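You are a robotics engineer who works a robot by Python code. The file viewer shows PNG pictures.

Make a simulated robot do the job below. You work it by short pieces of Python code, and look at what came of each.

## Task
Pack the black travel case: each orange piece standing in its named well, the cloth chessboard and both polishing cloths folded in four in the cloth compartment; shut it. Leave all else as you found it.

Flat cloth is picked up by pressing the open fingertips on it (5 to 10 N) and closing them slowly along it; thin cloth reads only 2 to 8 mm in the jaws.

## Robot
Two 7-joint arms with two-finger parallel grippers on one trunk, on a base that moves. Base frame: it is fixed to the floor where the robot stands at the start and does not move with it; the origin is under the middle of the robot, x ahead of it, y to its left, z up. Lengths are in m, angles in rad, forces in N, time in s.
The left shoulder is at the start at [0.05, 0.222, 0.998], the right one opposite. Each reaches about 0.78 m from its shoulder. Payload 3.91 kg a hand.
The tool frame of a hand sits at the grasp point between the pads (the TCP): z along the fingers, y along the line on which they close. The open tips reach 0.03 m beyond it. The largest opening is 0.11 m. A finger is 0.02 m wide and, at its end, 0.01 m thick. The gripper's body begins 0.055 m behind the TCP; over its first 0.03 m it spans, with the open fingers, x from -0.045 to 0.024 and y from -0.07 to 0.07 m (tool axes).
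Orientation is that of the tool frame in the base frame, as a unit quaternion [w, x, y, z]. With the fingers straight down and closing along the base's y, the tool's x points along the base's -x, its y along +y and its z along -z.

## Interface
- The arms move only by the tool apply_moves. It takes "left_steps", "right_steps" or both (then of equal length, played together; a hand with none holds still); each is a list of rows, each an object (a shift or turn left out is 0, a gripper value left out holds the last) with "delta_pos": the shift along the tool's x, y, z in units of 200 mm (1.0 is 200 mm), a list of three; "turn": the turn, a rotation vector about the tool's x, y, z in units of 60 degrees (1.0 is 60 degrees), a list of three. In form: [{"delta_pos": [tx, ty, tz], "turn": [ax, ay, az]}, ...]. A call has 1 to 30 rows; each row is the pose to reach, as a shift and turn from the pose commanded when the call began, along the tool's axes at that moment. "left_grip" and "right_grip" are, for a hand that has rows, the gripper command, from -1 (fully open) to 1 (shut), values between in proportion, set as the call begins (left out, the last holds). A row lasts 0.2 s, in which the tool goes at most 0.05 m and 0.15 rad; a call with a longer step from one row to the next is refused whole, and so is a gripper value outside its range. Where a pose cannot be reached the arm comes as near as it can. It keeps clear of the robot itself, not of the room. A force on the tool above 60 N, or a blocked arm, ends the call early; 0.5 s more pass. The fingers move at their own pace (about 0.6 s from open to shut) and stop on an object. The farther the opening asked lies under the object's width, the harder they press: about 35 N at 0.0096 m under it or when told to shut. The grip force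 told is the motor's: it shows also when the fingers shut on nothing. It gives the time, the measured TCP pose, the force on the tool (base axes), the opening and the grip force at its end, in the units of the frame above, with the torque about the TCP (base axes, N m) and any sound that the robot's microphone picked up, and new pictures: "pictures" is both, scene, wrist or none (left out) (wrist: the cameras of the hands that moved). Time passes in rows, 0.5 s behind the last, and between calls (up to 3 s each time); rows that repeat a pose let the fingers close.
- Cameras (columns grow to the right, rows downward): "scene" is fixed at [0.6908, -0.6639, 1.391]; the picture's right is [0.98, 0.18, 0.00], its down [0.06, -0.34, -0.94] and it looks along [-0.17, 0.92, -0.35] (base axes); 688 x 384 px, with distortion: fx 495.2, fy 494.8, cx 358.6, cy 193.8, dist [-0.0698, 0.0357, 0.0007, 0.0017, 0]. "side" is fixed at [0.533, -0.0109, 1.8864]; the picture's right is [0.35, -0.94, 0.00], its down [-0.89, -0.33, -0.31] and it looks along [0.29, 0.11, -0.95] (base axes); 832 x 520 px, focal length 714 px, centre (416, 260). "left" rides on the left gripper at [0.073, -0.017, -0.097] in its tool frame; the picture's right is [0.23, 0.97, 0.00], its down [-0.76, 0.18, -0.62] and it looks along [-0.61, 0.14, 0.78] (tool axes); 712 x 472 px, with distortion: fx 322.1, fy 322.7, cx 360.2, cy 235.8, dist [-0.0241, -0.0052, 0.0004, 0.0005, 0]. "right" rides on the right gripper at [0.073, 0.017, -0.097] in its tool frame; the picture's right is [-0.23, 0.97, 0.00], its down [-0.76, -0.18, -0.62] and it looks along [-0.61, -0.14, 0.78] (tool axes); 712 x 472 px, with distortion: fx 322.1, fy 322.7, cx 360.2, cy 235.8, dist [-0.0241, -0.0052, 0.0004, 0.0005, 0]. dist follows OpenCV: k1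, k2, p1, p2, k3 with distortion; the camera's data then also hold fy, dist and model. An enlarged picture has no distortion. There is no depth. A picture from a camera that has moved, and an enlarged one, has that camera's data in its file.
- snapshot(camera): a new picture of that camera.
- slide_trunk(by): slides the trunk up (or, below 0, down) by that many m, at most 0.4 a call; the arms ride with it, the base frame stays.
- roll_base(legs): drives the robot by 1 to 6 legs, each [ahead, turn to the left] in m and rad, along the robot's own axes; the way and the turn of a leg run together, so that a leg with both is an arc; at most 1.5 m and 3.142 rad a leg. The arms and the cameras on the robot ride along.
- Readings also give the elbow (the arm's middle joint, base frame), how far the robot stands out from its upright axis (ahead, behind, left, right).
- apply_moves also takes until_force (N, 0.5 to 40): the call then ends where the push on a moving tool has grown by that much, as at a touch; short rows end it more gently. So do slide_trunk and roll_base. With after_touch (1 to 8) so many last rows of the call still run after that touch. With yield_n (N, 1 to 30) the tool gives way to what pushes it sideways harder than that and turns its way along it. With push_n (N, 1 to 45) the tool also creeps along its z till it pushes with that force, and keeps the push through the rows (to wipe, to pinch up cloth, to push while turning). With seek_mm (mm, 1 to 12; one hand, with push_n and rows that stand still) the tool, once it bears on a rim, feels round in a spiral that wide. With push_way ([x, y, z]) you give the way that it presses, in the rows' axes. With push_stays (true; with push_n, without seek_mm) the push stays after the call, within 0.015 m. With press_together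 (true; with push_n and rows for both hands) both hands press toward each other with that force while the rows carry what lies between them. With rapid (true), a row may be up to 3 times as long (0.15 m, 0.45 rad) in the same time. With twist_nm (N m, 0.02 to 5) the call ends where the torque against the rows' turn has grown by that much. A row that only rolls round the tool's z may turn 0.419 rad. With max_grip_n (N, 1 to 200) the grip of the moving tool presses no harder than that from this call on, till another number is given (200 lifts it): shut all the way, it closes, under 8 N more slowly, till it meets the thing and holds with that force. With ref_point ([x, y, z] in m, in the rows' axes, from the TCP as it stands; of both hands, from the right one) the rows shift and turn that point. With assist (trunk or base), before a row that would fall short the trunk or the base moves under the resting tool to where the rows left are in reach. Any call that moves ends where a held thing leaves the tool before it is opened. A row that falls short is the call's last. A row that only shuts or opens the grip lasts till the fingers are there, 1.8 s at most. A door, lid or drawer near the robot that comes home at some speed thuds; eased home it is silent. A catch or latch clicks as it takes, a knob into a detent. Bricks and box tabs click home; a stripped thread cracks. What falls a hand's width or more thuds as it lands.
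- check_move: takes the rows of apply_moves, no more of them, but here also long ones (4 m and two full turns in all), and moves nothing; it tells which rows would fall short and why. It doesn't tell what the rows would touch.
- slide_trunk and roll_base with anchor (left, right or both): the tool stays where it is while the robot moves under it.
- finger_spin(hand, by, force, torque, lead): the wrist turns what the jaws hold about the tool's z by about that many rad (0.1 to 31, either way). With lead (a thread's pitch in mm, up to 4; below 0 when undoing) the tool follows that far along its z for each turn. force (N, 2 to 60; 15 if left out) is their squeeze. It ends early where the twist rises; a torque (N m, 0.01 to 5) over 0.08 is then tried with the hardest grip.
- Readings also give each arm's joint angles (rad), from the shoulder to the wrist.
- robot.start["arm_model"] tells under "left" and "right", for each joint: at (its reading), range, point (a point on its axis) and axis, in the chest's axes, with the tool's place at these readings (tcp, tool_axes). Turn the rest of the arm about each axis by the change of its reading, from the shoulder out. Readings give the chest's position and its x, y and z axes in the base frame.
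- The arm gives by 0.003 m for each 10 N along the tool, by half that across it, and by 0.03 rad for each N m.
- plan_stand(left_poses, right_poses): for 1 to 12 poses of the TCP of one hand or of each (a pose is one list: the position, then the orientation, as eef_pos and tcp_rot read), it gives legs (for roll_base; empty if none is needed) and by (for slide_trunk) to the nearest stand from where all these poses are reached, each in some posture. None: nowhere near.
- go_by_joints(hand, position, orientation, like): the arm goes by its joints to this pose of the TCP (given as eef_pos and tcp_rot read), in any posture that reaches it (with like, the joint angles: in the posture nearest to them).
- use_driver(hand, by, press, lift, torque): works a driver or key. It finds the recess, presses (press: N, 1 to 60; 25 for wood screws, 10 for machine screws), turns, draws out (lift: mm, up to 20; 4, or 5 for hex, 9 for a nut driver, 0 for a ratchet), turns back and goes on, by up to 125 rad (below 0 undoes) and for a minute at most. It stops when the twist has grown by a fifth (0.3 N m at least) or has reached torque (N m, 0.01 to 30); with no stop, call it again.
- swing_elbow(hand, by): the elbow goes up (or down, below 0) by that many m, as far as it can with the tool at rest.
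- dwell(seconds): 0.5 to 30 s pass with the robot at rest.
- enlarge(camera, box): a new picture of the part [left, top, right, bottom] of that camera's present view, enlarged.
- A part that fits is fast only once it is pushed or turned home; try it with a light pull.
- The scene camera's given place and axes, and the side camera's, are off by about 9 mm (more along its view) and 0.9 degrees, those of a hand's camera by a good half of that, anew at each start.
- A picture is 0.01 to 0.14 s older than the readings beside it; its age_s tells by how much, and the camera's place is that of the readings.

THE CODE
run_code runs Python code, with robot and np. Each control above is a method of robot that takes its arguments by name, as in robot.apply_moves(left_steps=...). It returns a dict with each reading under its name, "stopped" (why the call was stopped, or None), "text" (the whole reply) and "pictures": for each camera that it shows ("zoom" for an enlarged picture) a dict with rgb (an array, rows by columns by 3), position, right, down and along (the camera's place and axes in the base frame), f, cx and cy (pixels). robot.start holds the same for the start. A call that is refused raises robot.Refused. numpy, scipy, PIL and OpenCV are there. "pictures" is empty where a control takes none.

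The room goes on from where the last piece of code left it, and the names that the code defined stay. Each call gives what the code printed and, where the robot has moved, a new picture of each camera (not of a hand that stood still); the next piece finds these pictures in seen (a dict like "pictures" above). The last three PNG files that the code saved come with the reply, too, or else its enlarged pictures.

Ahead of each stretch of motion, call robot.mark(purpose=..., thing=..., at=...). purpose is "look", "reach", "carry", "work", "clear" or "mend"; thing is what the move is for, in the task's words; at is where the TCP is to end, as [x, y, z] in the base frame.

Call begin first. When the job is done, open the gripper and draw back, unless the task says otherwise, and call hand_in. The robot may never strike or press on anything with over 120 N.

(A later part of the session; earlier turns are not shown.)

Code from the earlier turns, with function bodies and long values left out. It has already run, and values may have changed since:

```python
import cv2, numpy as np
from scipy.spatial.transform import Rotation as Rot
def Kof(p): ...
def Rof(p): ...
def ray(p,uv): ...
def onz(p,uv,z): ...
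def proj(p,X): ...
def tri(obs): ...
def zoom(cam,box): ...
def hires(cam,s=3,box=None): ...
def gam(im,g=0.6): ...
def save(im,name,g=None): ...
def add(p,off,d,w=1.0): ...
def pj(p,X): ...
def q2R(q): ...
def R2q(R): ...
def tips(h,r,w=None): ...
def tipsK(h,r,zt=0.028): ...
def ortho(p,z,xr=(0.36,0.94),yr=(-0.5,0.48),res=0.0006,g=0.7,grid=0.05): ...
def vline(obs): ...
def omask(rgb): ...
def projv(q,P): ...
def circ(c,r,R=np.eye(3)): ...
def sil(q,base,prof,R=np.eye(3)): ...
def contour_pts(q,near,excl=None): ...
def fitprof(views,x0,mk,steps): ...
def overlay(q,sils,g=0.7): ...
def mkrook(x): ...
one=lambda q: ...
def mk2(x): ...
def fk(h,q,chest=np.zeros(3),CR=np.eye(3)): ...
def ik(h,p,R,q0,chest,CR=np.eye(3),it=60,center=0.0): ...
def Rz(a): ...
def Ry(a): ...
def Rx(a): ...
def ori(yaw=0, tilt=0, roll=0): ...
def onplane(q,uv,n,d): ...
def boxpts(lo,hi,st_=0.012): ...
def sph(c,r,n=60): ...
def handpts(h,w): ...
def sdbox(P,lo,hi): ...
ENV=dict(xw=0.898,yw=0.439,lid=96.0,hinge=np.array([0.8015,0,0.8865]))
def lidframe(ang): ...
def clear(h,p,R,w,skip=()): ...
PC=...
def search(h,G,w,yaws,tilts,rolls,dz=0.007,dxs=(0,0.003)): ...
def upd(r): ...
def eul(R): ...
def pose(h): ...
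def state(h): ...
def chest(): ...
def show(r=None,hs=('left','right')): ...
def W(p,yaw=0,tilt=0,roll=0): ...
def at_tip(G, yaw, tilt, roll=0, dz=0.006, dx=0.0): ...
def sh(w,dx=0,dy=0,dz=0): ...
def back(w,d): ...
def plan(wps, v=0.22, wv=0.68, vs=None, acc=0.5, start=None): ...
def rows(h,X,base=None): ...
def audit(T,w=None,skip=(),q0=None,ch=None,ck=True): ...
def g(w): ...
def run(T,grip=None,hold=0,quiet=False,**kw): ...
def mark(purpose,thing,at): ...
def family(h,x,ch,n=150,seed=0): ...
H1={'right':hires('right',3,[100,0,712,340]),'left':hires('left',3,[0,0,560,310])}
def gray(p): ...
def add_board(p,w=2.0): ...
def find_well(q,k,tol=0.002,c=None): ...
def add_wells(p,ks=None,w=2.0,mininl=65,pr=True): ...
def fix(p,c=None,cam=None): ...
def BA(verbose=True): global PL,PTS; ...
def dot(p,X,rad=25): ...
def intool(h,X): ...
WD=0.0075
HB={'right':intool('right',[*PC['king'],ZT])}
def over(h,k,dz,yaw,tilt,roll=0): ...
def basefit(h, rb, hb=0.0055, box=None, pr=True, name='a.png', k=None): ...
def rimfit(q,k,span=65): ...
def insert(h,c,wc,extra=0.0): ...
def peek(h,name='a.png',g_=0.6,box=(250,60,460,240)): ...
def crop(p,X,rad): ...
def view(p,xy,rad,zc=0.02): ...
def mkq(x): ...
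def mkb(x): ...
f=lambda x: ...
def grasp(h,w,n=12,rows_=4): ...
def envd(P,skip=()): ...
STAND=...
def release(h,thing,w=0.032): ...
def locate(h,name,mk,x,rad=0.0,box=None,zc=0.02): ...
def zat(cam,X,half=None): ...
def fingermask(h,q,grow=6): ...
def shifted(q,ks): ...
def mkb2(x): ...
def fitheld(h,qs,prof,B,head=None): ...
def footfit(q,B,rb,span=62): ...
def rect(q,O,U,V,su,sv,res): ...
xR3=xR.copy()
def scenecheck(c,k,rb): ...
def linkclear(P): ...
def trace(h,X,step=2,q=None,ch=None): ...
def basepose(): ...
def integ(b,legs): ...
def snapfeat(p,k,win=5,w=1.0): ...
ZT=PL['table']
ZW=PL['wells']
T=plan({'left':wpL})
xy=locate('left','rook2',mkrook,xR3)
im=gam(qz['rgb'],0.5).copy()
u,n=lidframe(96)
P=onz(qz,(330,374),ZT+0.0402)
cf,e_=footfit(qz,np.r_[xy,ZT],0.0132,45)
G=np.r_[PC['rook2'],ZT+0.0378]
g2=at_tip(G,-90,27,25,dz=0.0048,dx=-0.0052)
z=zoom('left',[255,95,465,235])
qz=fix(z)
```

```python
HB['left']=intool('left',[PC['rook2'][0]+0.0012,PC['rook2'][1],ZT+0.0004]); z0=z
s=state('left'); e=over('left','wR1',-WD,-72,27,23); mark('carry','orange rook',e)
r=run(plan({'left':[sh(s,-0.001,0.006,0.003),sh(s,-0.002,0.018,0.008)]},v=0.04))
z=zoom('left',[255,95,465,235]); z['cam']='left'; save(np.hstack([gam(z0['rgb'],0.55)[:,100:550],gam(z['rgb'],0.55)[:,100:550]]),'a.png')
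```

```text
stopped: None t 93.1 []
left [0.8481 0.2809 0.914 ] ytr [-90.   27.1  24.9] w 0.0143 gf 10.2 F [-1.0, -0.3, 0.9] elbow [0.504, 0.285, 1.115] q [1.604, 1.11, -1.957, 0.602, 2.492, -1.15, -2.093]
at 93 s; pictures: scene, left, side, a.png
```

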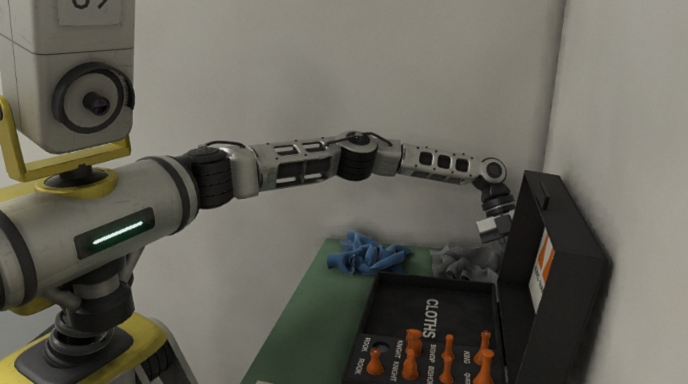

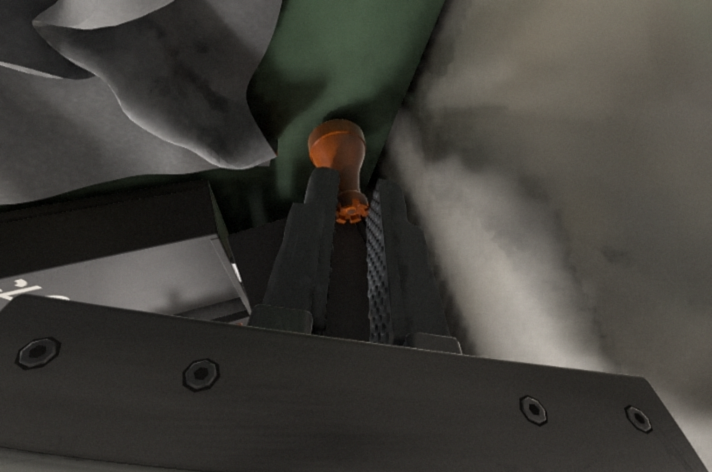

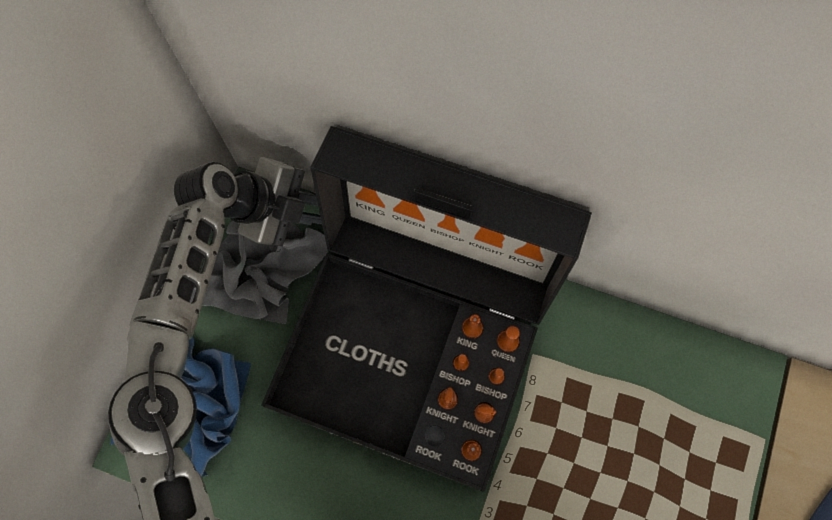

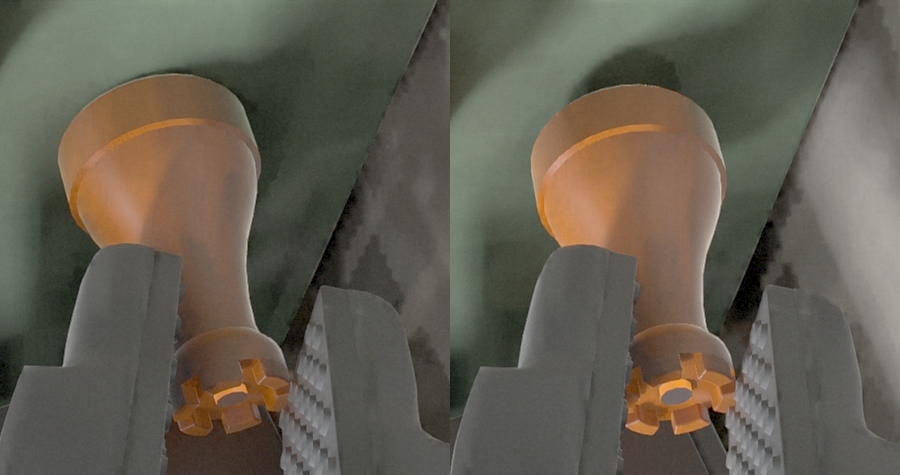

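```python
r=upd(robot.dwell(seconds=0.8)); show(r,('left',)); z1=z
z=zoom('left',[255,95,465,235]); z['cam']='left'; save(np.hstack([gam(z1['rgb'],0.55)[:,100:550],gam(z['rgb'],0.55)[:,100:550]]),'a.png')
```

```text
stopped: None t 93.9 []
left [0.8482 0.2808 0.9139] ytr [-90.   27.1  24.9] w 0.0143 gf 9.2 F [-1.0, -0.4, 1.1] elbow [0.504, 0.285, 1.115] q [1.606, 1.11, -1.957, 0.604, 2.492, -1.148, -2.093]
at 94 s; pictures: scene, side, a.png
```

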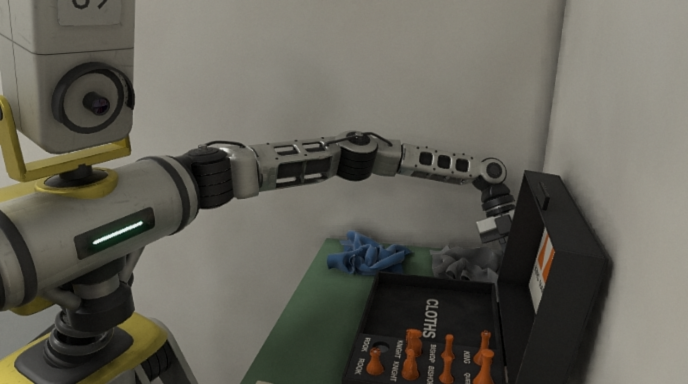

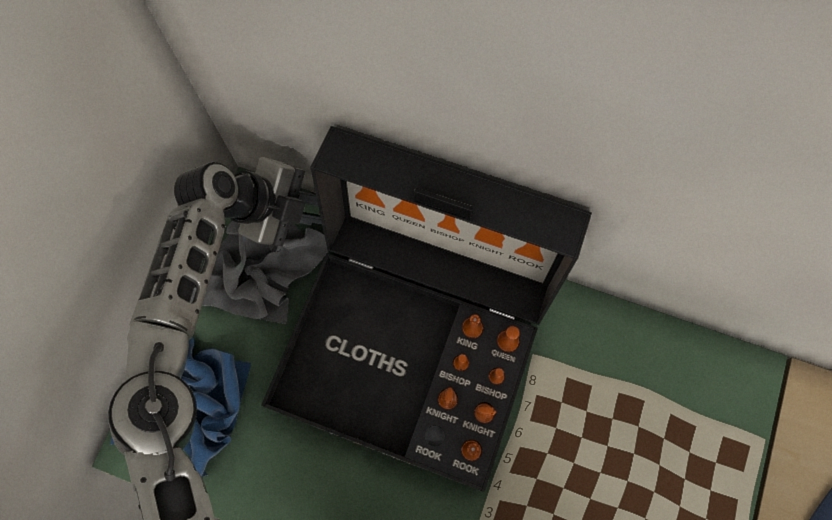

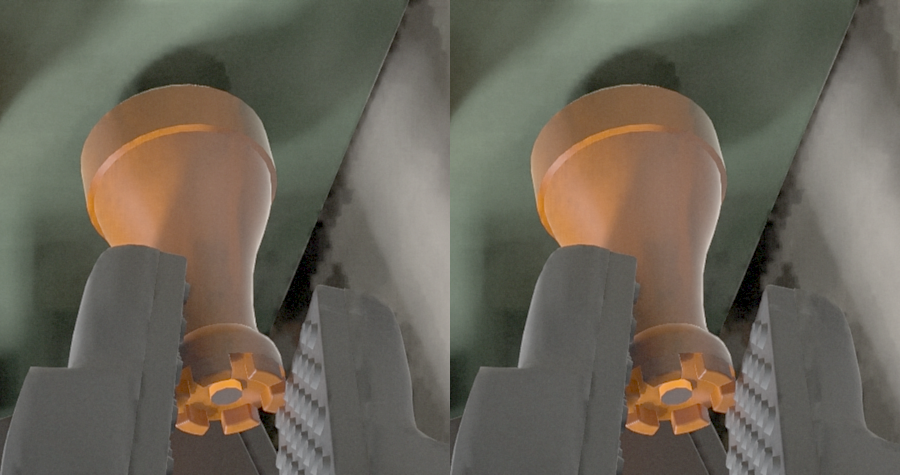

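```python
u,n=lidframe(96); O=ENV['hinge']+n*0.059+u*0.2+[0,0.24,0]
a=rect(fix(H1['right']),O,np.array([0,-1.,0]),-u,0.33,0.17,0.0003); m=omask(a)[150:420,855:1030]; rws=np.where(m.any(1))[0]
wd=np.array([np.ptp(np.where(m[r_])[0])+1 for r_ in rws[::-1]]); k=0.0264/wd[3:30].mean(); zz=np.arange(len(wd))*k
PR=[(0,0.0132),(0.0071,0.0132)]+[(z_,np.interp(z_,zz,wd)*k/2) for z_ in(0.0080,0.011,0.014,0.018,0.022,0.027,0.0315,0.035,0.038)]+[(zz[-1],0.0075)]; print(np.round(PR,4).tolist())
_om=omask
def omask(rgb):
    a=rgb.astype(np.float32); R,G,B=a[...,0],a[...,1],a[...,2]
    return ((R-G)/(R+G+10)>0.085)&((R-B)/(R+B+10)>0.14)
p,R=pose('left'); B=p+R@HB['left']+[0.003,0,0]; hd=p+R@np.array([-0.0053,0,0.0244])
B2,Rp=fitheld('left',[fix(z)],PR,B,(hd,0.0378)); print(np.degrees(np.arccos(Rp[2,2])))
```

```text
[[0.0, 0.0132], [0.0071, 0.0132], [0.008, 0.0121], [0.011, 0.0114], [0.014, 0.01], [0.018, 0.0081], [0.022, 0.0068], [0.027, 0.0059], [0.0315, 0.0056], [0.035, 0.0073], [0.038, 0.0075], [0.0415, 0.0075]]
shift mm [ 0.38 -4.09  0.13] axis [-0.1491  0.0965  0.9841] cost 6084
10.229525664259718
at 94 s; pictures: a.png
```

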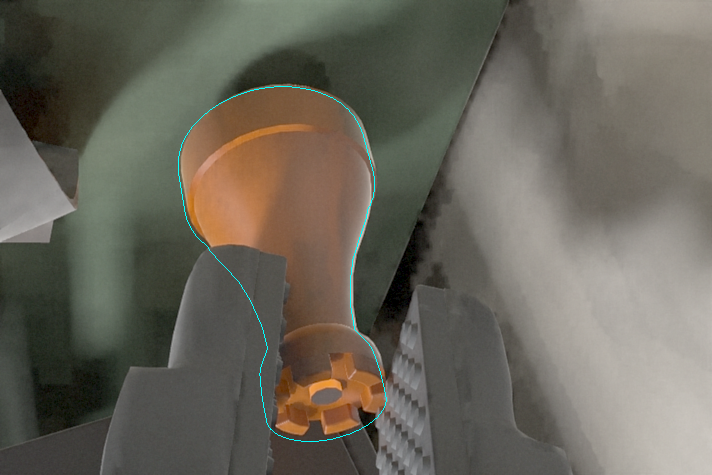

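```python
p,R=pose('left'); HB['left']=intool('left',B2); AX=R.T@Rp[:,2]
def upright(h,yaw):
    p,R=pose(h); a=R@AX; v=np.cross(a,[0,0,1]); Rn=Rot.from_rotvec(v/np.linalg.norm(v)*np.arccos(a[2])).as_matrix()@R; e=eul(Rn); e[0]=yaw; return e
o_=upright('left',-62); print(o_)
s=state('left'); e=over('left','wR1',0.011,*o_)
wp=[sh(s,-0.008,0.002,0.035),W([0.75,0.275,0.975],-84,24,20),W([0.64,0.13,0.975],-70,o_[1],o_[2]),sh(e,-0.002,0.018,0.012),e]
T=plan({'left':wp},vs=[0.08,0.16,0.18,0.18,0.06],acc=0.3); trace('left',T['left'],3); audit(T)
```

```text
[-62.      21.2814  16.242 ]
[  0.85   0.28   0.92 -89.96  27.05  24.93] [ 1.64  1.12 -1.96  0.62  2.47 -1.16 -2.07] el [0.502 0.288 1.119] 0.0002 ('leftwall', 0.028) ('back', 0.0115)
[  0.82   0.28   0.96 -88.8   26.35  23.77] [ 1.88  1.3  -2.03  0.94  2.26 -1.16 -1.85] el [0.46  0.324 1.138] 0.0001 ('leftwall', 0.031) ('leftwall', 0.0165)
[  0.73   0.26   0.98 -81.68  23.31  19.01] [ 2.14  1.65 -2.02  1.53  1.81 -1.25 -1.32] el [0.375 0.369 1.107] 0.0001 ('leftwall', 0.002) ('leftwall', 0.0446)
[  0.67   0.18   0.98 -74.08  21.61  16.67] [ 2.14  1.74 -1.98  2.    1.59 -1.28 -0.76] el [0.352 0.375 1.093] 0.0 ('leftwall', -0.004) ('lid', 0.1129)
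[  0.62   0.09   0.97 -66.17  21.28  16.24] [ 2.12  1.63 -2.    2.33  1.41 -1.27 -0.16] el [0.378 0.368 1.11 ] 0.0 ('leftwall', 0.003) ('case', 0.1186)
[  0.6    0.02   0.96 -62.    21.28  16.24] [ 2.07  1.38 -2.04  2.44  1.27 -1.24  0.29] el [0.438 0.339 1.145] 0.0 ('leftwall', 0.032) ('case', 0.1146)
[  0.6    0.01   0.95 -62.    21.28  16.24] [ 2.03  1.3  -2.05  2.43  1.22 -1.21  0.37] el [0.455 0.326 1.152] 0.0 ('leftwall', 0.045) ('rook1', 0.1018)
left 18 rows {'f': ('lid', 0.0201), 'b': ('back', 0.0115), 'arm': ('leftwall', -0.004)} ikerr 0.0002 q [ 2.03  1.3  -2.05  2.43  1.22 -1.21  0.37] elbow [0.455 0.326 1.152]
check: every row is in reach
at 94 s; pictures: scene, side
```

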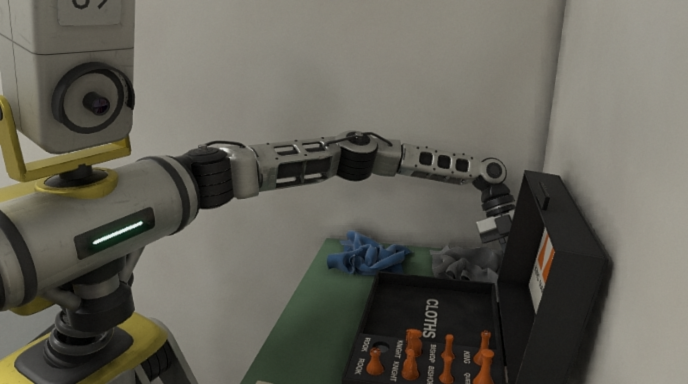

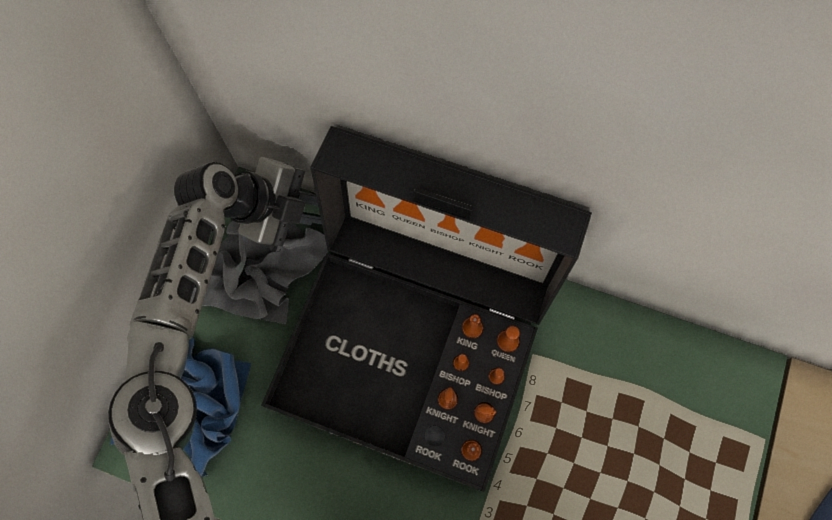

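```python
wp=[sh(s,-0.008,0.002,0.035),W([0.775,0.268,0.97],-85,22,19),W([0.745,0.16,0.975],-76,o_[1],o_[2]),W([0.66,0.06,0.972],-66,o_[1],o_[2]),sh(e,0.002,0.012,0.010),e]
T=plan({'left':wp},vs=[0.08,0.16,0.18,0.18,0.15,0.06],acc=0.3); trace('left',T['left'],2); audit(T)
```

```text
[  0.85   0.28   0.92 -89.96  27.05  24.93] [ 1.64  1.12 -1.96  0.62  2.47 -1.16 -2.08] el [0.502 0.287 1.119] 0.0002 ('leftwall', 0.028) ('back', 0.0114)
[  0.84   0.28   0.95 -89.83  26.86  24.73] [ 1.77  1.2  -2.    0.76  2.37 -1.17 -1.98] el [0.484 0.305 1.134] 0.0 ('leftwall', 0.028) ('leftwall', 0.0142)
[  0.78   0.27   0.97 -85.9   22.42  19.69] [ 2.05  1.42 -2.09  1.21  2.01 -1.18 -1.56] el [0.429 0.344 1.137] 0.0 ('leftwall', 0.027) ('leftwall', 0.0341)
[  0.76   0.21   0.97 -79.81  21.41  16.84] [ 2.12  1.47 -2.1   1.52  1.82 -1.17 -1.13] el [0.418 0.351 1.134] 0.0 ('leftwall', 0.02) ('lid', 0.0222)
[  0.74   0.14   0.97 -74.51  21.28  16.24] [ 2.14  1.44 -2.11  1.76  1.68 -1.12 -0.75] el [0.424 0.347 1.139] 0.0 ('leftwall', 0.024) ('lid', 0.0472)
[  0.69   0.09   0.97 -69.03  21.28  16.24] [ 2.16  1.43 -2.11  2.03  1.51 -1.13 -0.34] el [0.424 0.347 1.141] 0.0 ('leftwall', 0.024) ('lid', 0.0876)
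[  0.64   0.05   0.97 -64.65  21.28  16.24] [ 2.17  1.41 -2.11  2.26  1.38 -1.18  0.02] el [0.429 0.344 1.145] 0.0 ('leftwall', 0.027) ('case', 0.1127)
[  0.6    0.02   0.96 -62.04  21.28  16.24] [ 2.15  1.36 -2.12  2.42  1.28 -1.21  0.28] el [0.439 0.337 1.151] 0.0 ('leftwall', 0.034) ('case', 0.1133)
[  0.6    0.01   0.95 -62.    21.28  16.24] [ 2.11  1.29 -2.14  2.43  1.23 -1.18  0.38] el [0.455 0.325 1.159] 0.0 ('leftwall', 0.046) ('rook1', 0.1018)
left 17 rows {'f': ('lid', 0.0144), 'b': ('back', 0.0114), 'arm': ('leftwall', 0.019)} ikerr 0.0002 q [ 2.11  1.29 -2.14  2.43  1.23 -1.18  0.38] elbow [0.455 0.325 1.159]
check: every row is in reach
at 94 s; pictures: scene, side
```

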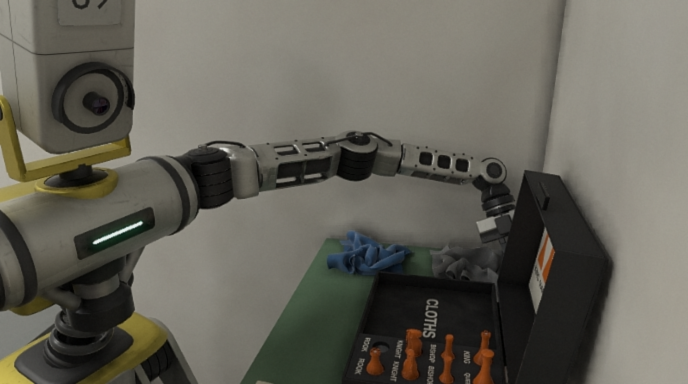

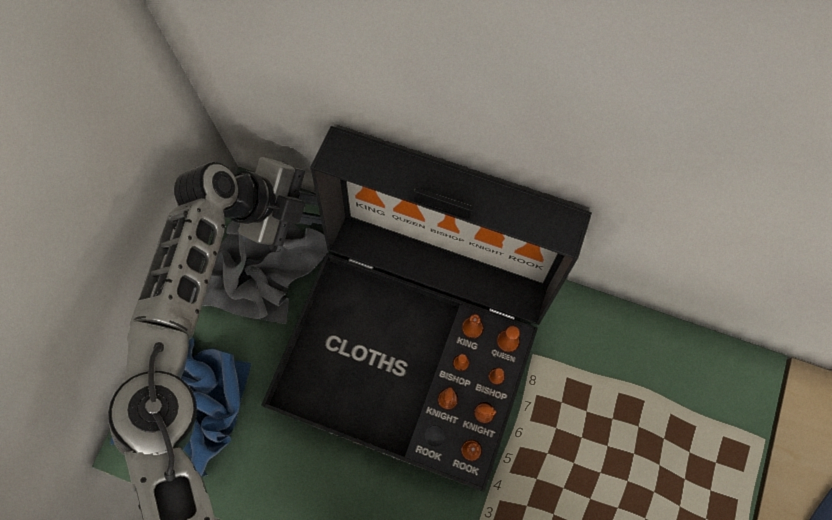

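```python
r=run(T)
p,R=pose('left'); B=p+R@HB['left']; hd=p+R@np.array([-0.0053,0,0.0244])
qa=zat('left',B+[0,0,0.018]); qb=zat('scene',B+[0,0,0.018],45)
omask=_om
B2,Rp=fitheld('left',[qa,qb],PR,B,(hd,0.0378)); print(B2,PTS['wR1'],np.degrees(np.arccos(Rp[2,2])))
```

```text
stopped: None t 97.5 []
left [0.5967 0.0089 0.9504] ytr [-62.4  21.   16.2] w 0.0143 gf 9.6 F [-3.4, 1.9, 3.3] elbow [0.456, 0.326, 1.148] q [1.981, 1.307, -1.998, 2.429, 1.22, -1.218, 0.36]
shift mm [-0.33  1.33  0.86] axis [ 0.045  -0.0547  0.9975] cost 17789
[ 0.6074 -0.      0.8923] [ 0.6082 -0.0015  0.8808] 4.062105413466791
at 98 s; pictures: scene, left, side, a.png, b.png
```

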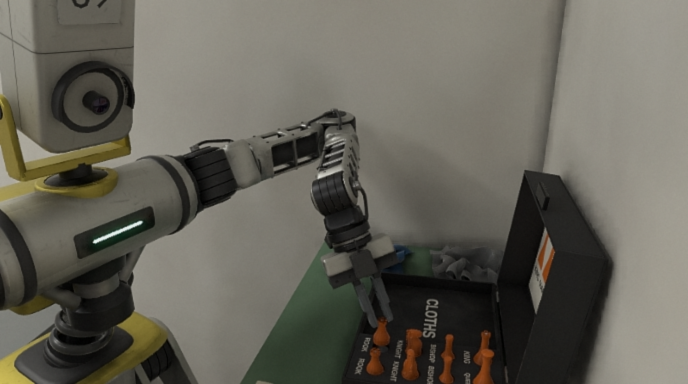

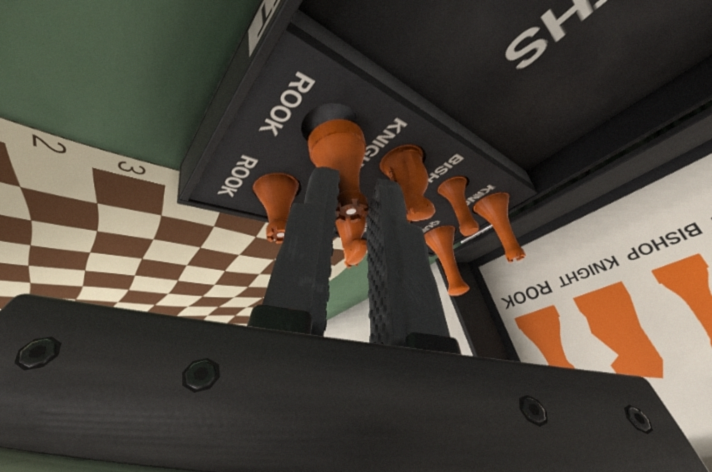

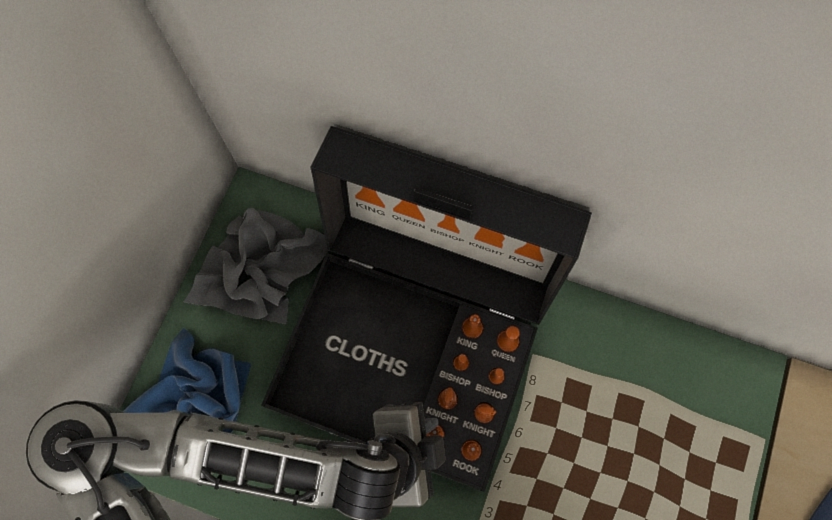

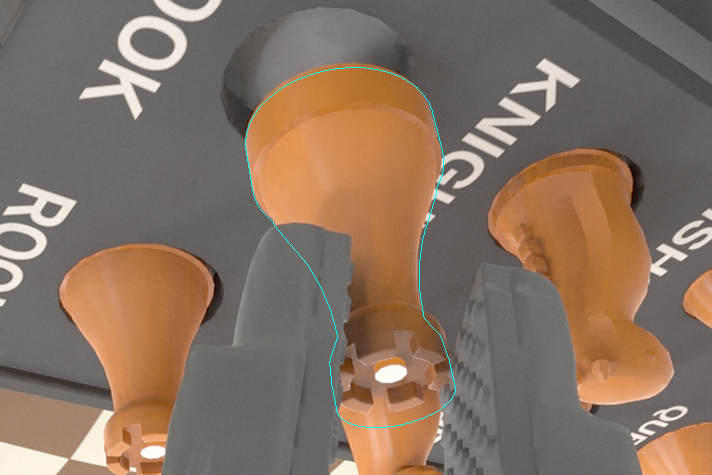

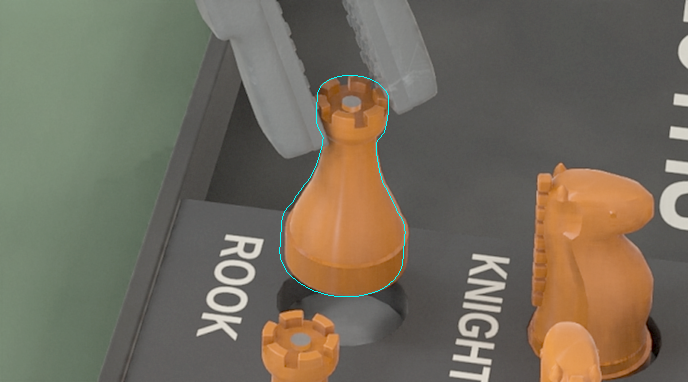

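```python
def localshift(q,k):
    w_=rimfit(q,k,55); o=dict(q); d=projv(q,w_)-projv(q,np.r_[PTS[k][:2],ZW]); o['cx']+=d[0]; o['cy']+=d[1]; return o
qa2=localshift(qa,'wR1')
print('dot',tri([(qa2,(391,373)),(qb,(351,102))]))
best=[]
for z_ in np.arange(0.888,0.895,0.0005):
    a_,_=footfit(qa2,np.r_[B2[:2],z_],0.0132,55); b_,_=footfit(qb,np.r_[B2[:2],z_],0.0132,55); best.append((np.linalg.norm(a_-b_),a_,b_))
best.sort(key=lambda t:t[0]); print(best[0]); B3=(best[0][1]+best[0][2])/2
D=tri([(qa2,(391,373)),(qb,(351,102))])[0]; ax=(D-B3)/np.linalg.norm(D-B3); print(ax,np.linalg.norm(D-B3))
```

```text
rim vs map (mm) [-0.96 -0.39] n 50
dot (array([ 0.6086, -0.0004,  0.9312]), [0.0, 0.0])
(np.float64(1.8070298516515636e-05), array([ 0.6084, -0.    ,  0.892 ]), array([ 0.6084, -0.    ,  0.892 ]))
[ 0.005  -0.009   0.9999] 0.039197749688883725
at 98 s; pictures: none, as the robot has not moved
```

```python
HB['left']=intool('left',B3); s=state('left'); e=over('left','wR1',0.0028,*s[3:]); r=run(plan({'left':[e]},v=0.04))
p,R=pose('left'); B=p+R@HB['left']
qa=localshift(zat('left',B+[0,0,0.015]),'wR1'); qb=zat('scene',B+[0,0,0.01],30)
a_,_=footfit(qa,B,0.0132,55); b_,_=footfit(qb,B,0.0132,55); print(B,a_,b_,PTS['wR1']); c=(a_+b_)/2; scenecheck(c,'wR1',0.0132)
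```

```text
stopped: None t 98.4 []
left [0.5969 0.0074 0.9424] ytr [-62.5  21.1  16.3] w 0.0143 gf 9.4 F [-0.6, 0.5, 3.5] elbow [0.458, 0.325, 1.147] q [1.957, 1.299, -2.009, 2.428, 1.187, -1.201, 0.375]
rim vs map (mm) [-0.84 -0.37] n 52
[ 0.6087 -0.0016  0.884 ] [ 0.6087 -0.0017  0.884 ] [ 0.6084 -0.0017  0.884 ] [ 0.6082 -0.0015  0.8808]
at 98 s; pictures: scene, left, side, b.png
```

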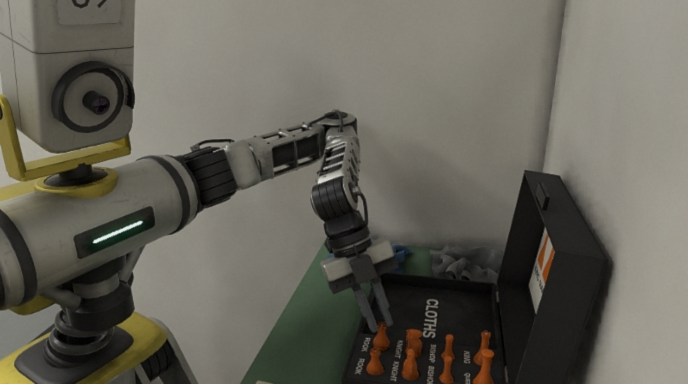

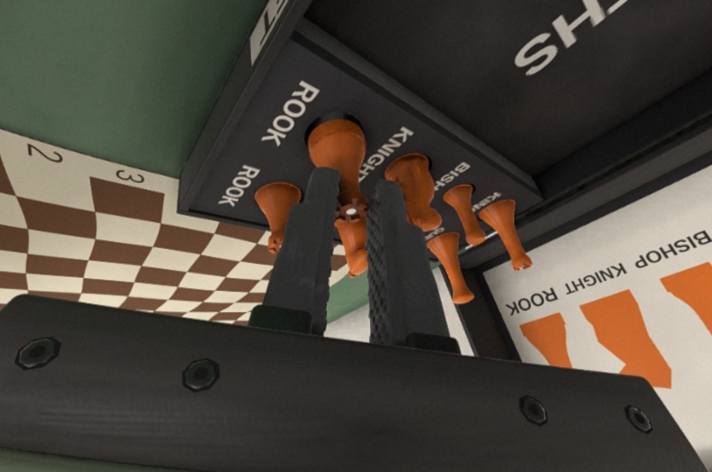

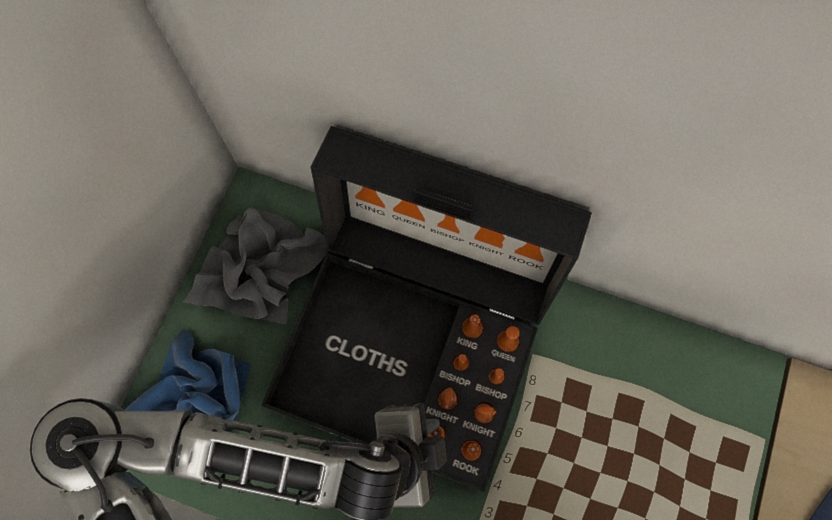

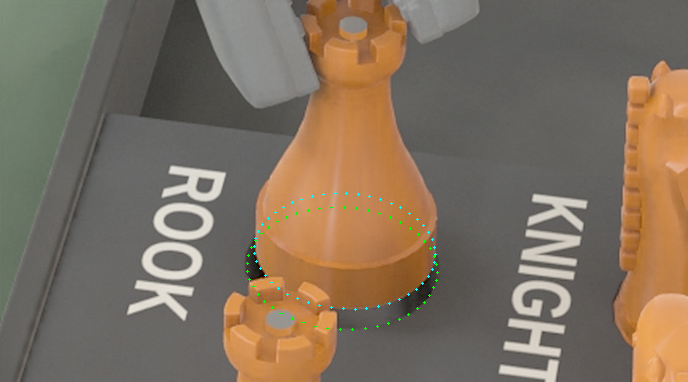

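```python
wc=np.r_[c[:2]+[-0.0002,0.0001],ZW]; r=insert('left',c,wc); z=peek('left'); qb=zat('scene',c+[0,0,0.005],30); save(qb['rgb'],'b.png',0.6)
```

```text
stopped: None t 99.7 []
left [0.5962 0.0075 0.9322] ytr [-62.5  21.1  16.3] w 0.0143 gf 10.1 F [-0.8, -0.5, 4.2] elbow [0.46, 0.324, 1.144] q [1.927, 1.299, -2.025, 2.428, 1.145, -1.182, 0.391]
foot z 0.8738240653279559 floor 0.8733358181221487
at 100 s; pictures: scene, left, side, a.png, b.png
```

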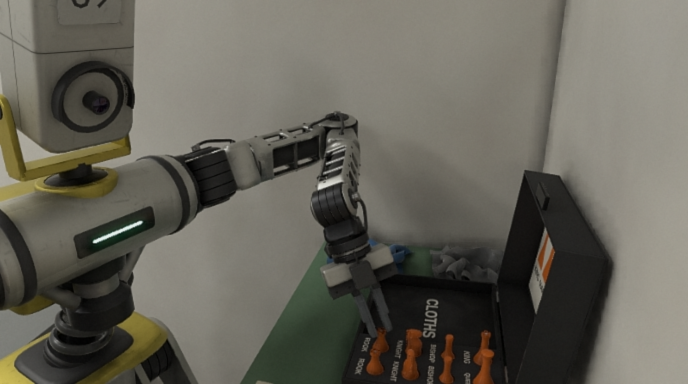

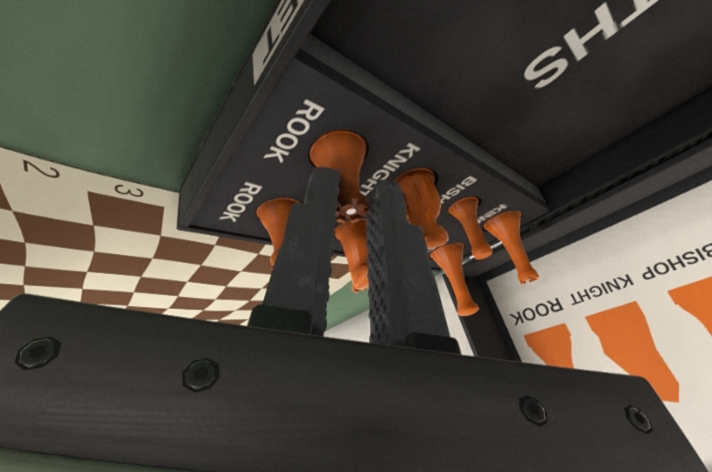

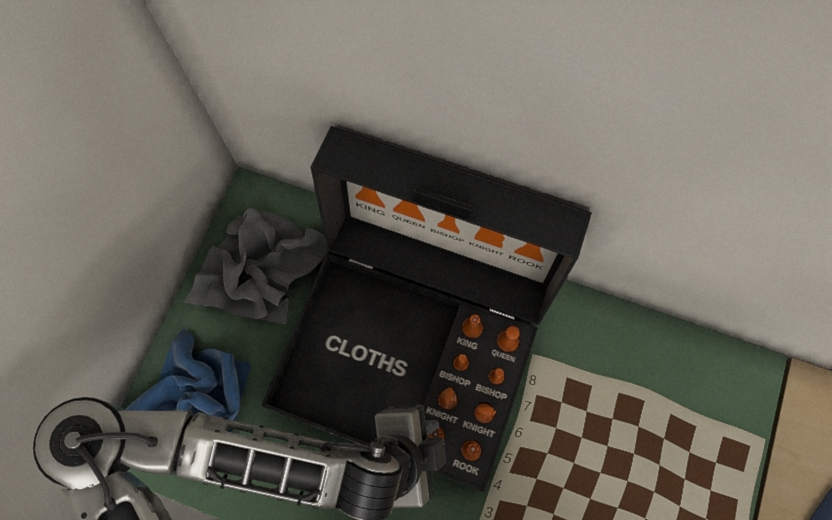

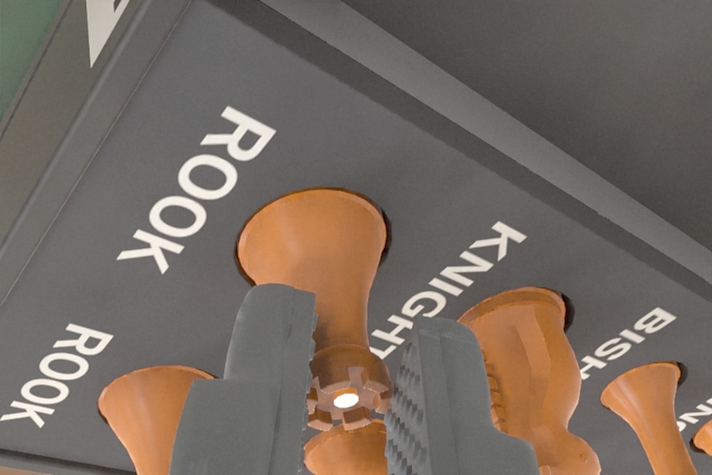

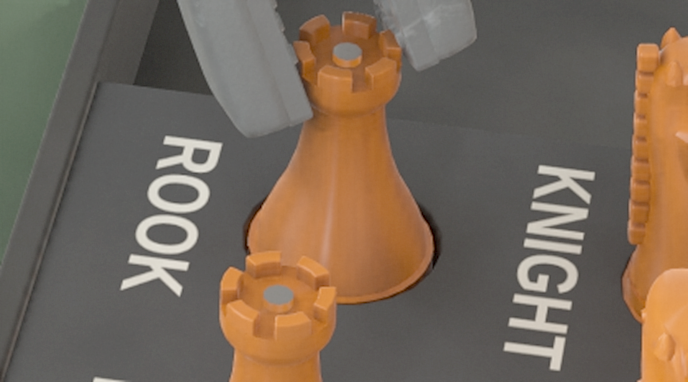

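```python
STAND['rook2']=(PTS['wR1'],ZW-WD,0.042)
print({k:PTS[k].round(4) for k in['a1','a8','h1','h8','x14','x44','x74']})
def onc(xy,yaw,tilt,gap=0.003,zs=None,roll=0):
    # TCP pose with the lowest edge of the fingertips 'gap' above the cloth, the tips' middle over xy
    zs=ZT+0.002 if zs is None else zs; R=ori(yaw,tilt,roll)
    return W(np.r_[xy,zs+gap+0.01*abs(np.sin(np.radians(tilt)))]-R[:,2]*0.03,yaw,tilt,roll)
pL=onc([0.764,-0.2665],-1,11); pR=onc([0.453,-0.2605],-1,3)
s=state('left'); sr=state('right')
wl=[back(s,0.035),W([0.64,-0.06,0.995],-42,18,10),W([0.735,-0.23,0.95],-8,12,2),sh(pL,0,0,0.02),pL]
wr=[sh(sr,0.005,0.008,0)+[0,0,0,-3,0,0],W([0.37,-0.41,1.05],45,1),W([0.44,-0.29,0.96],8,3),sh(pR,0,0,0.02),pR]
T=plan({'left':wl,'right':wr},vs=[0.12,0.22,0.22,0.18,0.05]); qq=audit(T,0.042,skip=('rook2','table'))
# the lift and lay that follow
def pair(y,z,tl,tr,ro,dx=0.0): return W([0.757+dx,y-0.003,z],-1,tl,ro),W([0.452+dx,y+0.003,z],-1,tr,ro)
seq=[pair(-0.275,0.95,13,5,-5),pair(-0.37,1.075,22,10,-25),pair(-0.385,1.05,22,10,-28),pair(-0.31,0.95,18,8,-33),pair(-0.235,0.895,15,6,-35)]
T2=plan({'left':[a for a,b in seq],'right':[b for a,b in seq]},v=0.12,start={'left':pL,'right':pR}); audit(T2,0.006,q0=qq,ck=False); trace('left',T2['left'],3,qq['left'])
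```

```text
{'a1': array([ 0.4282, -0.0873,  0.8527]), 'a8': array([ 0.77  , -0.0957,  0.8527]), 'h1': array([ 0.4262, -0.4295,  0.8544]), 'h8': array([ 0.7677, -0.4389,  0.8529]), 'x14': array([ 0.4915, -0.2631,  0.8525]), 'x44': array([ 0.6071, -0.2693,  0.8525]), 'x74': array([ 0.7228, -0.2678,  0.8525])}
left 15 rows {'f': ('case', 0.0225), 'b': ('lid', 0.0933), 'arm': ('leftwall', 0.037)} ikerr 0.0001 q [ 1.59 -0.03 -1.87  0.69  1.65 -1.3   1.04] elbow [ 0.556 -0.034  1.118]
right 15 rows {'f': ('shorts', 0.1368), 'b': ('case', 0.1528), 'arm': ('table', 0.18)} ikerr 0.0002 q [ 1.89  0.39 -2.04  2.17  1.58 -1.12  1.42] elbow [ 0.373 -0.513  1.198]
hand gap 0.136
check: every row is in reach
left 21 rows {'f': ('table', 0.0119), 'b': ('table', 0.0475), 'arm': ('lid', 0.074)} ikerr 0.0002 q [ 1.54  0.49 -1.77  1.34  1.59 -0.7   1.23] elbow [0.579 0.118 1.106]
right 21 rows {'f': ('table', 0.0124), 'b': ('table', 0.0518), 'arm': ('table', 0.154)} ikerr 0.0 q [ 1.93 -0.16 -2.05  1.93  1.7  -1.58  1.63] elbow [ 0.427 -0.362  1.212]
hand gap 0.133
[ 0.76 -0.27  0.9  -1.   11.33 -0.86] [ 1.62 -0.01 -1.86  0.73  1.65 -1.3   1.05] el [ 0.558 -0.029  1.126] 0.0002 ('back', 0.134) ('table', 0.0991)
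[ 0.76 -0.28  0.97 -1.   13.99 -7.07] [ 1.73  0.03 -1.8   0.82  1.68 -1.3   1.11] el [ 0.56  -0.016  1.161] 0.0 ('back', 0.143) ('back', 0.1121)
[  0.76  -0.32   1.03  -1.    18.36 -14.84] [ 1.81 -0.01 -1.74  0.79  1.68 -1.25  1.15] el [ 0.551 -0.026  1.185] 0.0 ('back', 0.157) ('back', 0.117)
[  0.76  -0.37   1.07  -1.    22.   -25.35] [ 1.83 -0.13 -1.67  0.63  1.69 -1.14  1.17] el [ 0.534 -0.057  1.191] 0.0 ('back', 0.168) ('back', 0.1211)
[  0.76  -0.37   1.01  -1.    21.09 -30.44] [ 1.73 -0.   -1.72  0.85  1.62 -0.95  1.29] el [ 0.556 -0.025  1.161] 0.0 ('back', 0.165) ('back', 0.12)
[  0.76  -0.32   0.96  -1.    18.44 -32.65] [ 1.65  0.21 -1.75  1.11  1.58 -0.83  1.34] el [0.576 0.036 1.139] 0.0 ('lid', 0.13) ('table', 0.1125)
[  0.76  -0.27   0.91  -1.    16.08 -34.44] [ 1.58  0.4  -1.77  1.28  1.57 -0.73  1.29] el [0.581 0.092 1.116] 0.0 ('lid', 0.092) ('table', 0.0656)
[  0.76  -0.24   0.9   -1.    15.   -35.  ] [ 1.54  0.49 -1.77  1.34  1.59 -0.7   1.23] el [0.579 0.118 1.106] 0.0001 ('lid', 0.074) ('table', 0.0475)
at 100 s; pictures: scene, side
```

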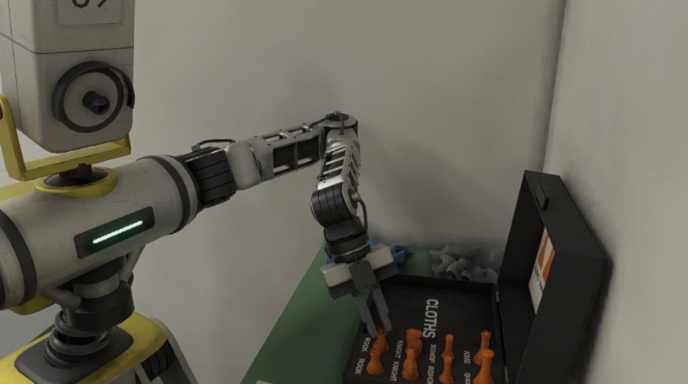

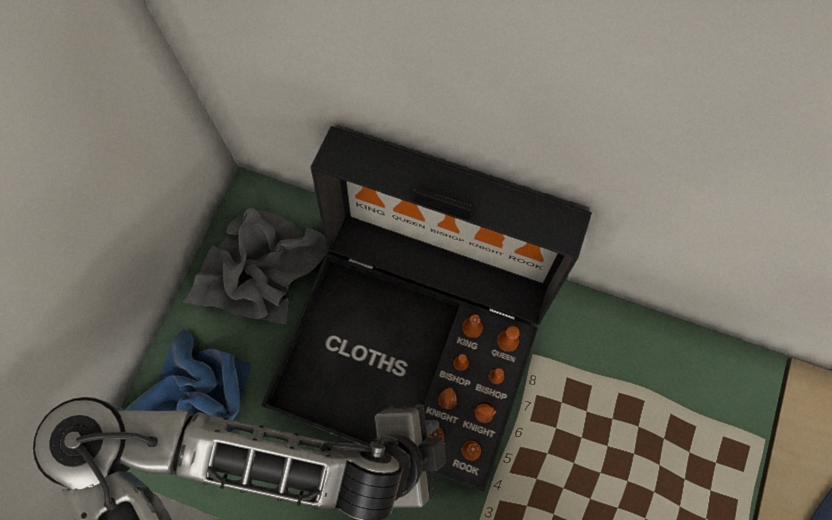

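```python
release('left','orange rook',0.030)
mark('reach','cloth chessboard',pL)
r=run(T,grip={'left':0.04,'right':0.04})
za=zoom('left',[210,60,510,260]); zb=zoom('right',[210,60,510,260]); save(np.hstack([za['rgb'],zb['rgb']]),'a.png',0.8)
```

```text
opened 0.0301
stopped: None t 103.6 []
left [ 0.7572 -0.2665  0.888 ] ytr [-1.3 11.1 -0.2] w 0.0402 gf 0.0 F [-0.4, 0.5, 4.4] elbow [0.557, -0.032, 1.12] q [1.593, -0.026, -1.869, 0.712, 1.646, -1.292, 1.044]
right [ 0.4518 -0.2606  0.886 ] ytr [-0.9  3.1 -0.1] w 0.0402 gf 0.0 F [-2.5, 2.5, -0.1] elbow [0.373, -0.515, 1.192] q [1.866, 0.4, -2.018, 2.169, 1.562, -1.143, 1.426]
at 104 s; pictures: scene, right, left, side, a.png
```

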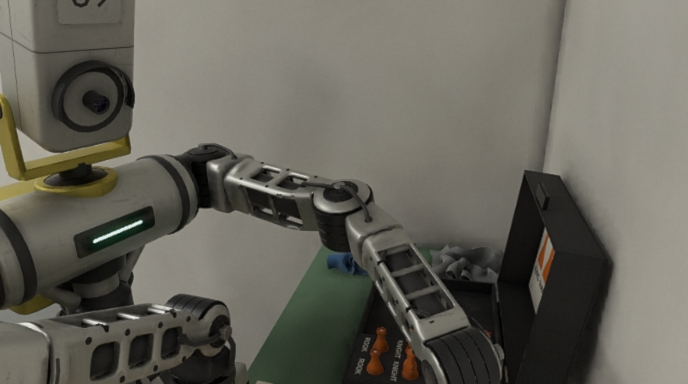

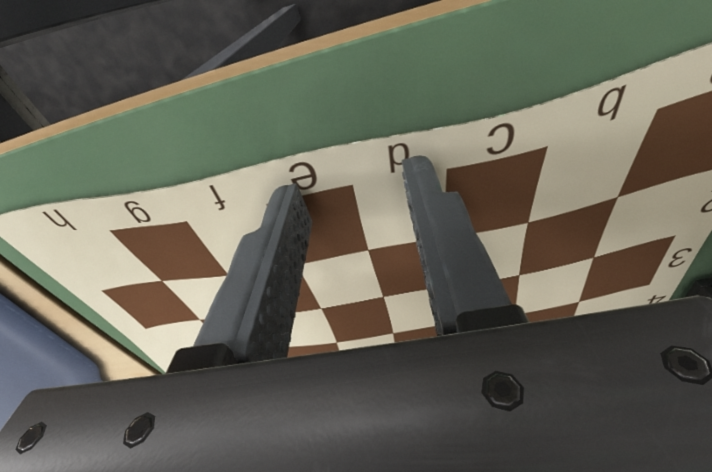

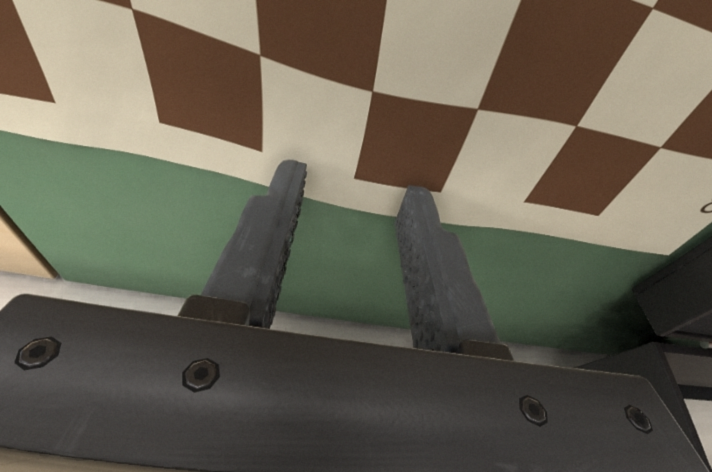

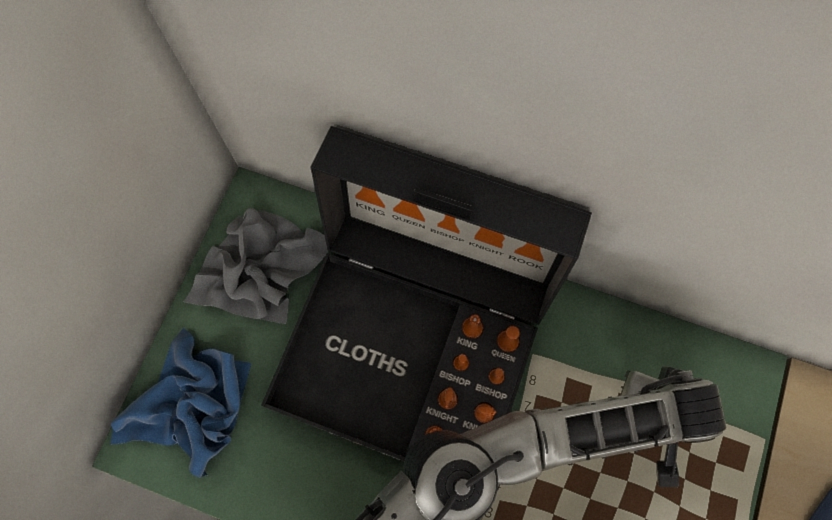

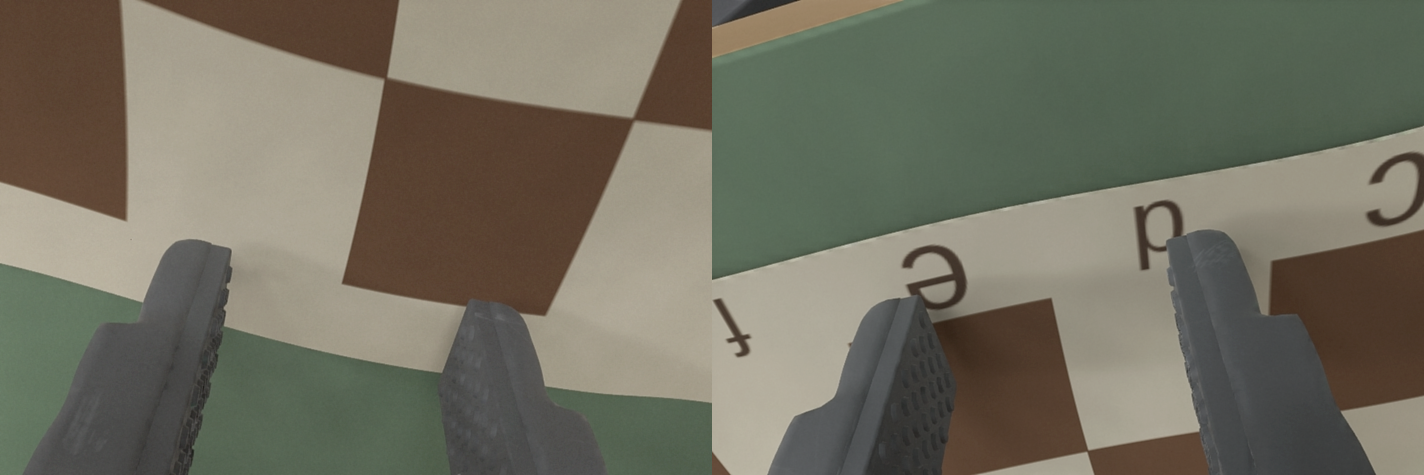

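```python
still=lambda n:[{'delta_pos':[0,0,0]}]*n
mark('work','cloth chessboard',sh(pL,0,0,-0.004))
r=upd(robot.apply_moves(left_steps=still(4),right_steps=still(4),push_n=8)); show(r); print(r['text'])
```

```text
stopped: None t 104.7 []
left [ 0.7581 -0.2659  0.8843] ytr [-1.3 11.3 -0.2] w 0.0402 gf 0.0 F [-1.3, 1.1, 4.6] elbow [0.557, -0.032, 1.117] q [1.585, -0.028, -1.868, 0.703, 1.642, -1.285, 1.037]
right [ 0.4517 -0.2606  0.882 ] ytr [-0.9  3.2 -0.1] w 0.0402 gf 0.1 F [-2.1, 0.2, 7.8] elbow [0.374, -0.515, 1.19] q [1.855, 0.396, -2.025, 2.168, 1.546, -1.138, 1.429]
time_s: 104.7
left_eef_pos: [0.7581, -0.2659, 0.8843]
left_tcp_rot: [0.098, 0.011, 0.995, -0.003]
left_wrist_force: [-1.3, 1.1, 4.6]
left_mean force: [-1.02, 1.2, 3.9]
left_torque: [-0.18, -0.03, 0.07]
left_grip_width: 0.0402
left_gripper_force: 0.0
left_joint angles: [1.585, -0.028, -1.868, 0.703, 1.642, -1.285, 1.037]
left_elbow: [0.557, -0.032, 1.117]
right_eef_pos: [0.4517, -0.2606, 0.882]
right_tcp_rot: [0.028, 0.008, 1.0, -0.001]
right_wrist_force: [-2.1, 0.2, 7.8]
right_mean force: [-1.66, 0.94, 3.53]
right_torque: [-0.21, -0.24, 0.23]
right_grip_width: 0.0402
right_gripper_force: 0.1
right_joint angles: [1.855, 0.396, -2.025, 2.168, 1.546, -1.138, 1.429]
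right_elbow: [0.374, -0.515, 1.19]
left joints allow a turn about the tool's z of: [4.014, -1.92]
right joints allow a turn about the tool's z of: [1.571, -4.363]
trunk travel left (down, up): [-0.36, 0.122]
robot x, y, heading: [0.1649, -0.1138, -0.312]
stands out: [0.65, 0.29, 0.29, 0.38]
chest position: [0.166, -0.1103, 1.1189]
chest axes: [[0.9511, -0.309, 0.0005], [0.309, 0.9511, 0.0], [-0.0005, 0.0001, 1.0]]
at 105 s; pictures: scene, right, left, side
```

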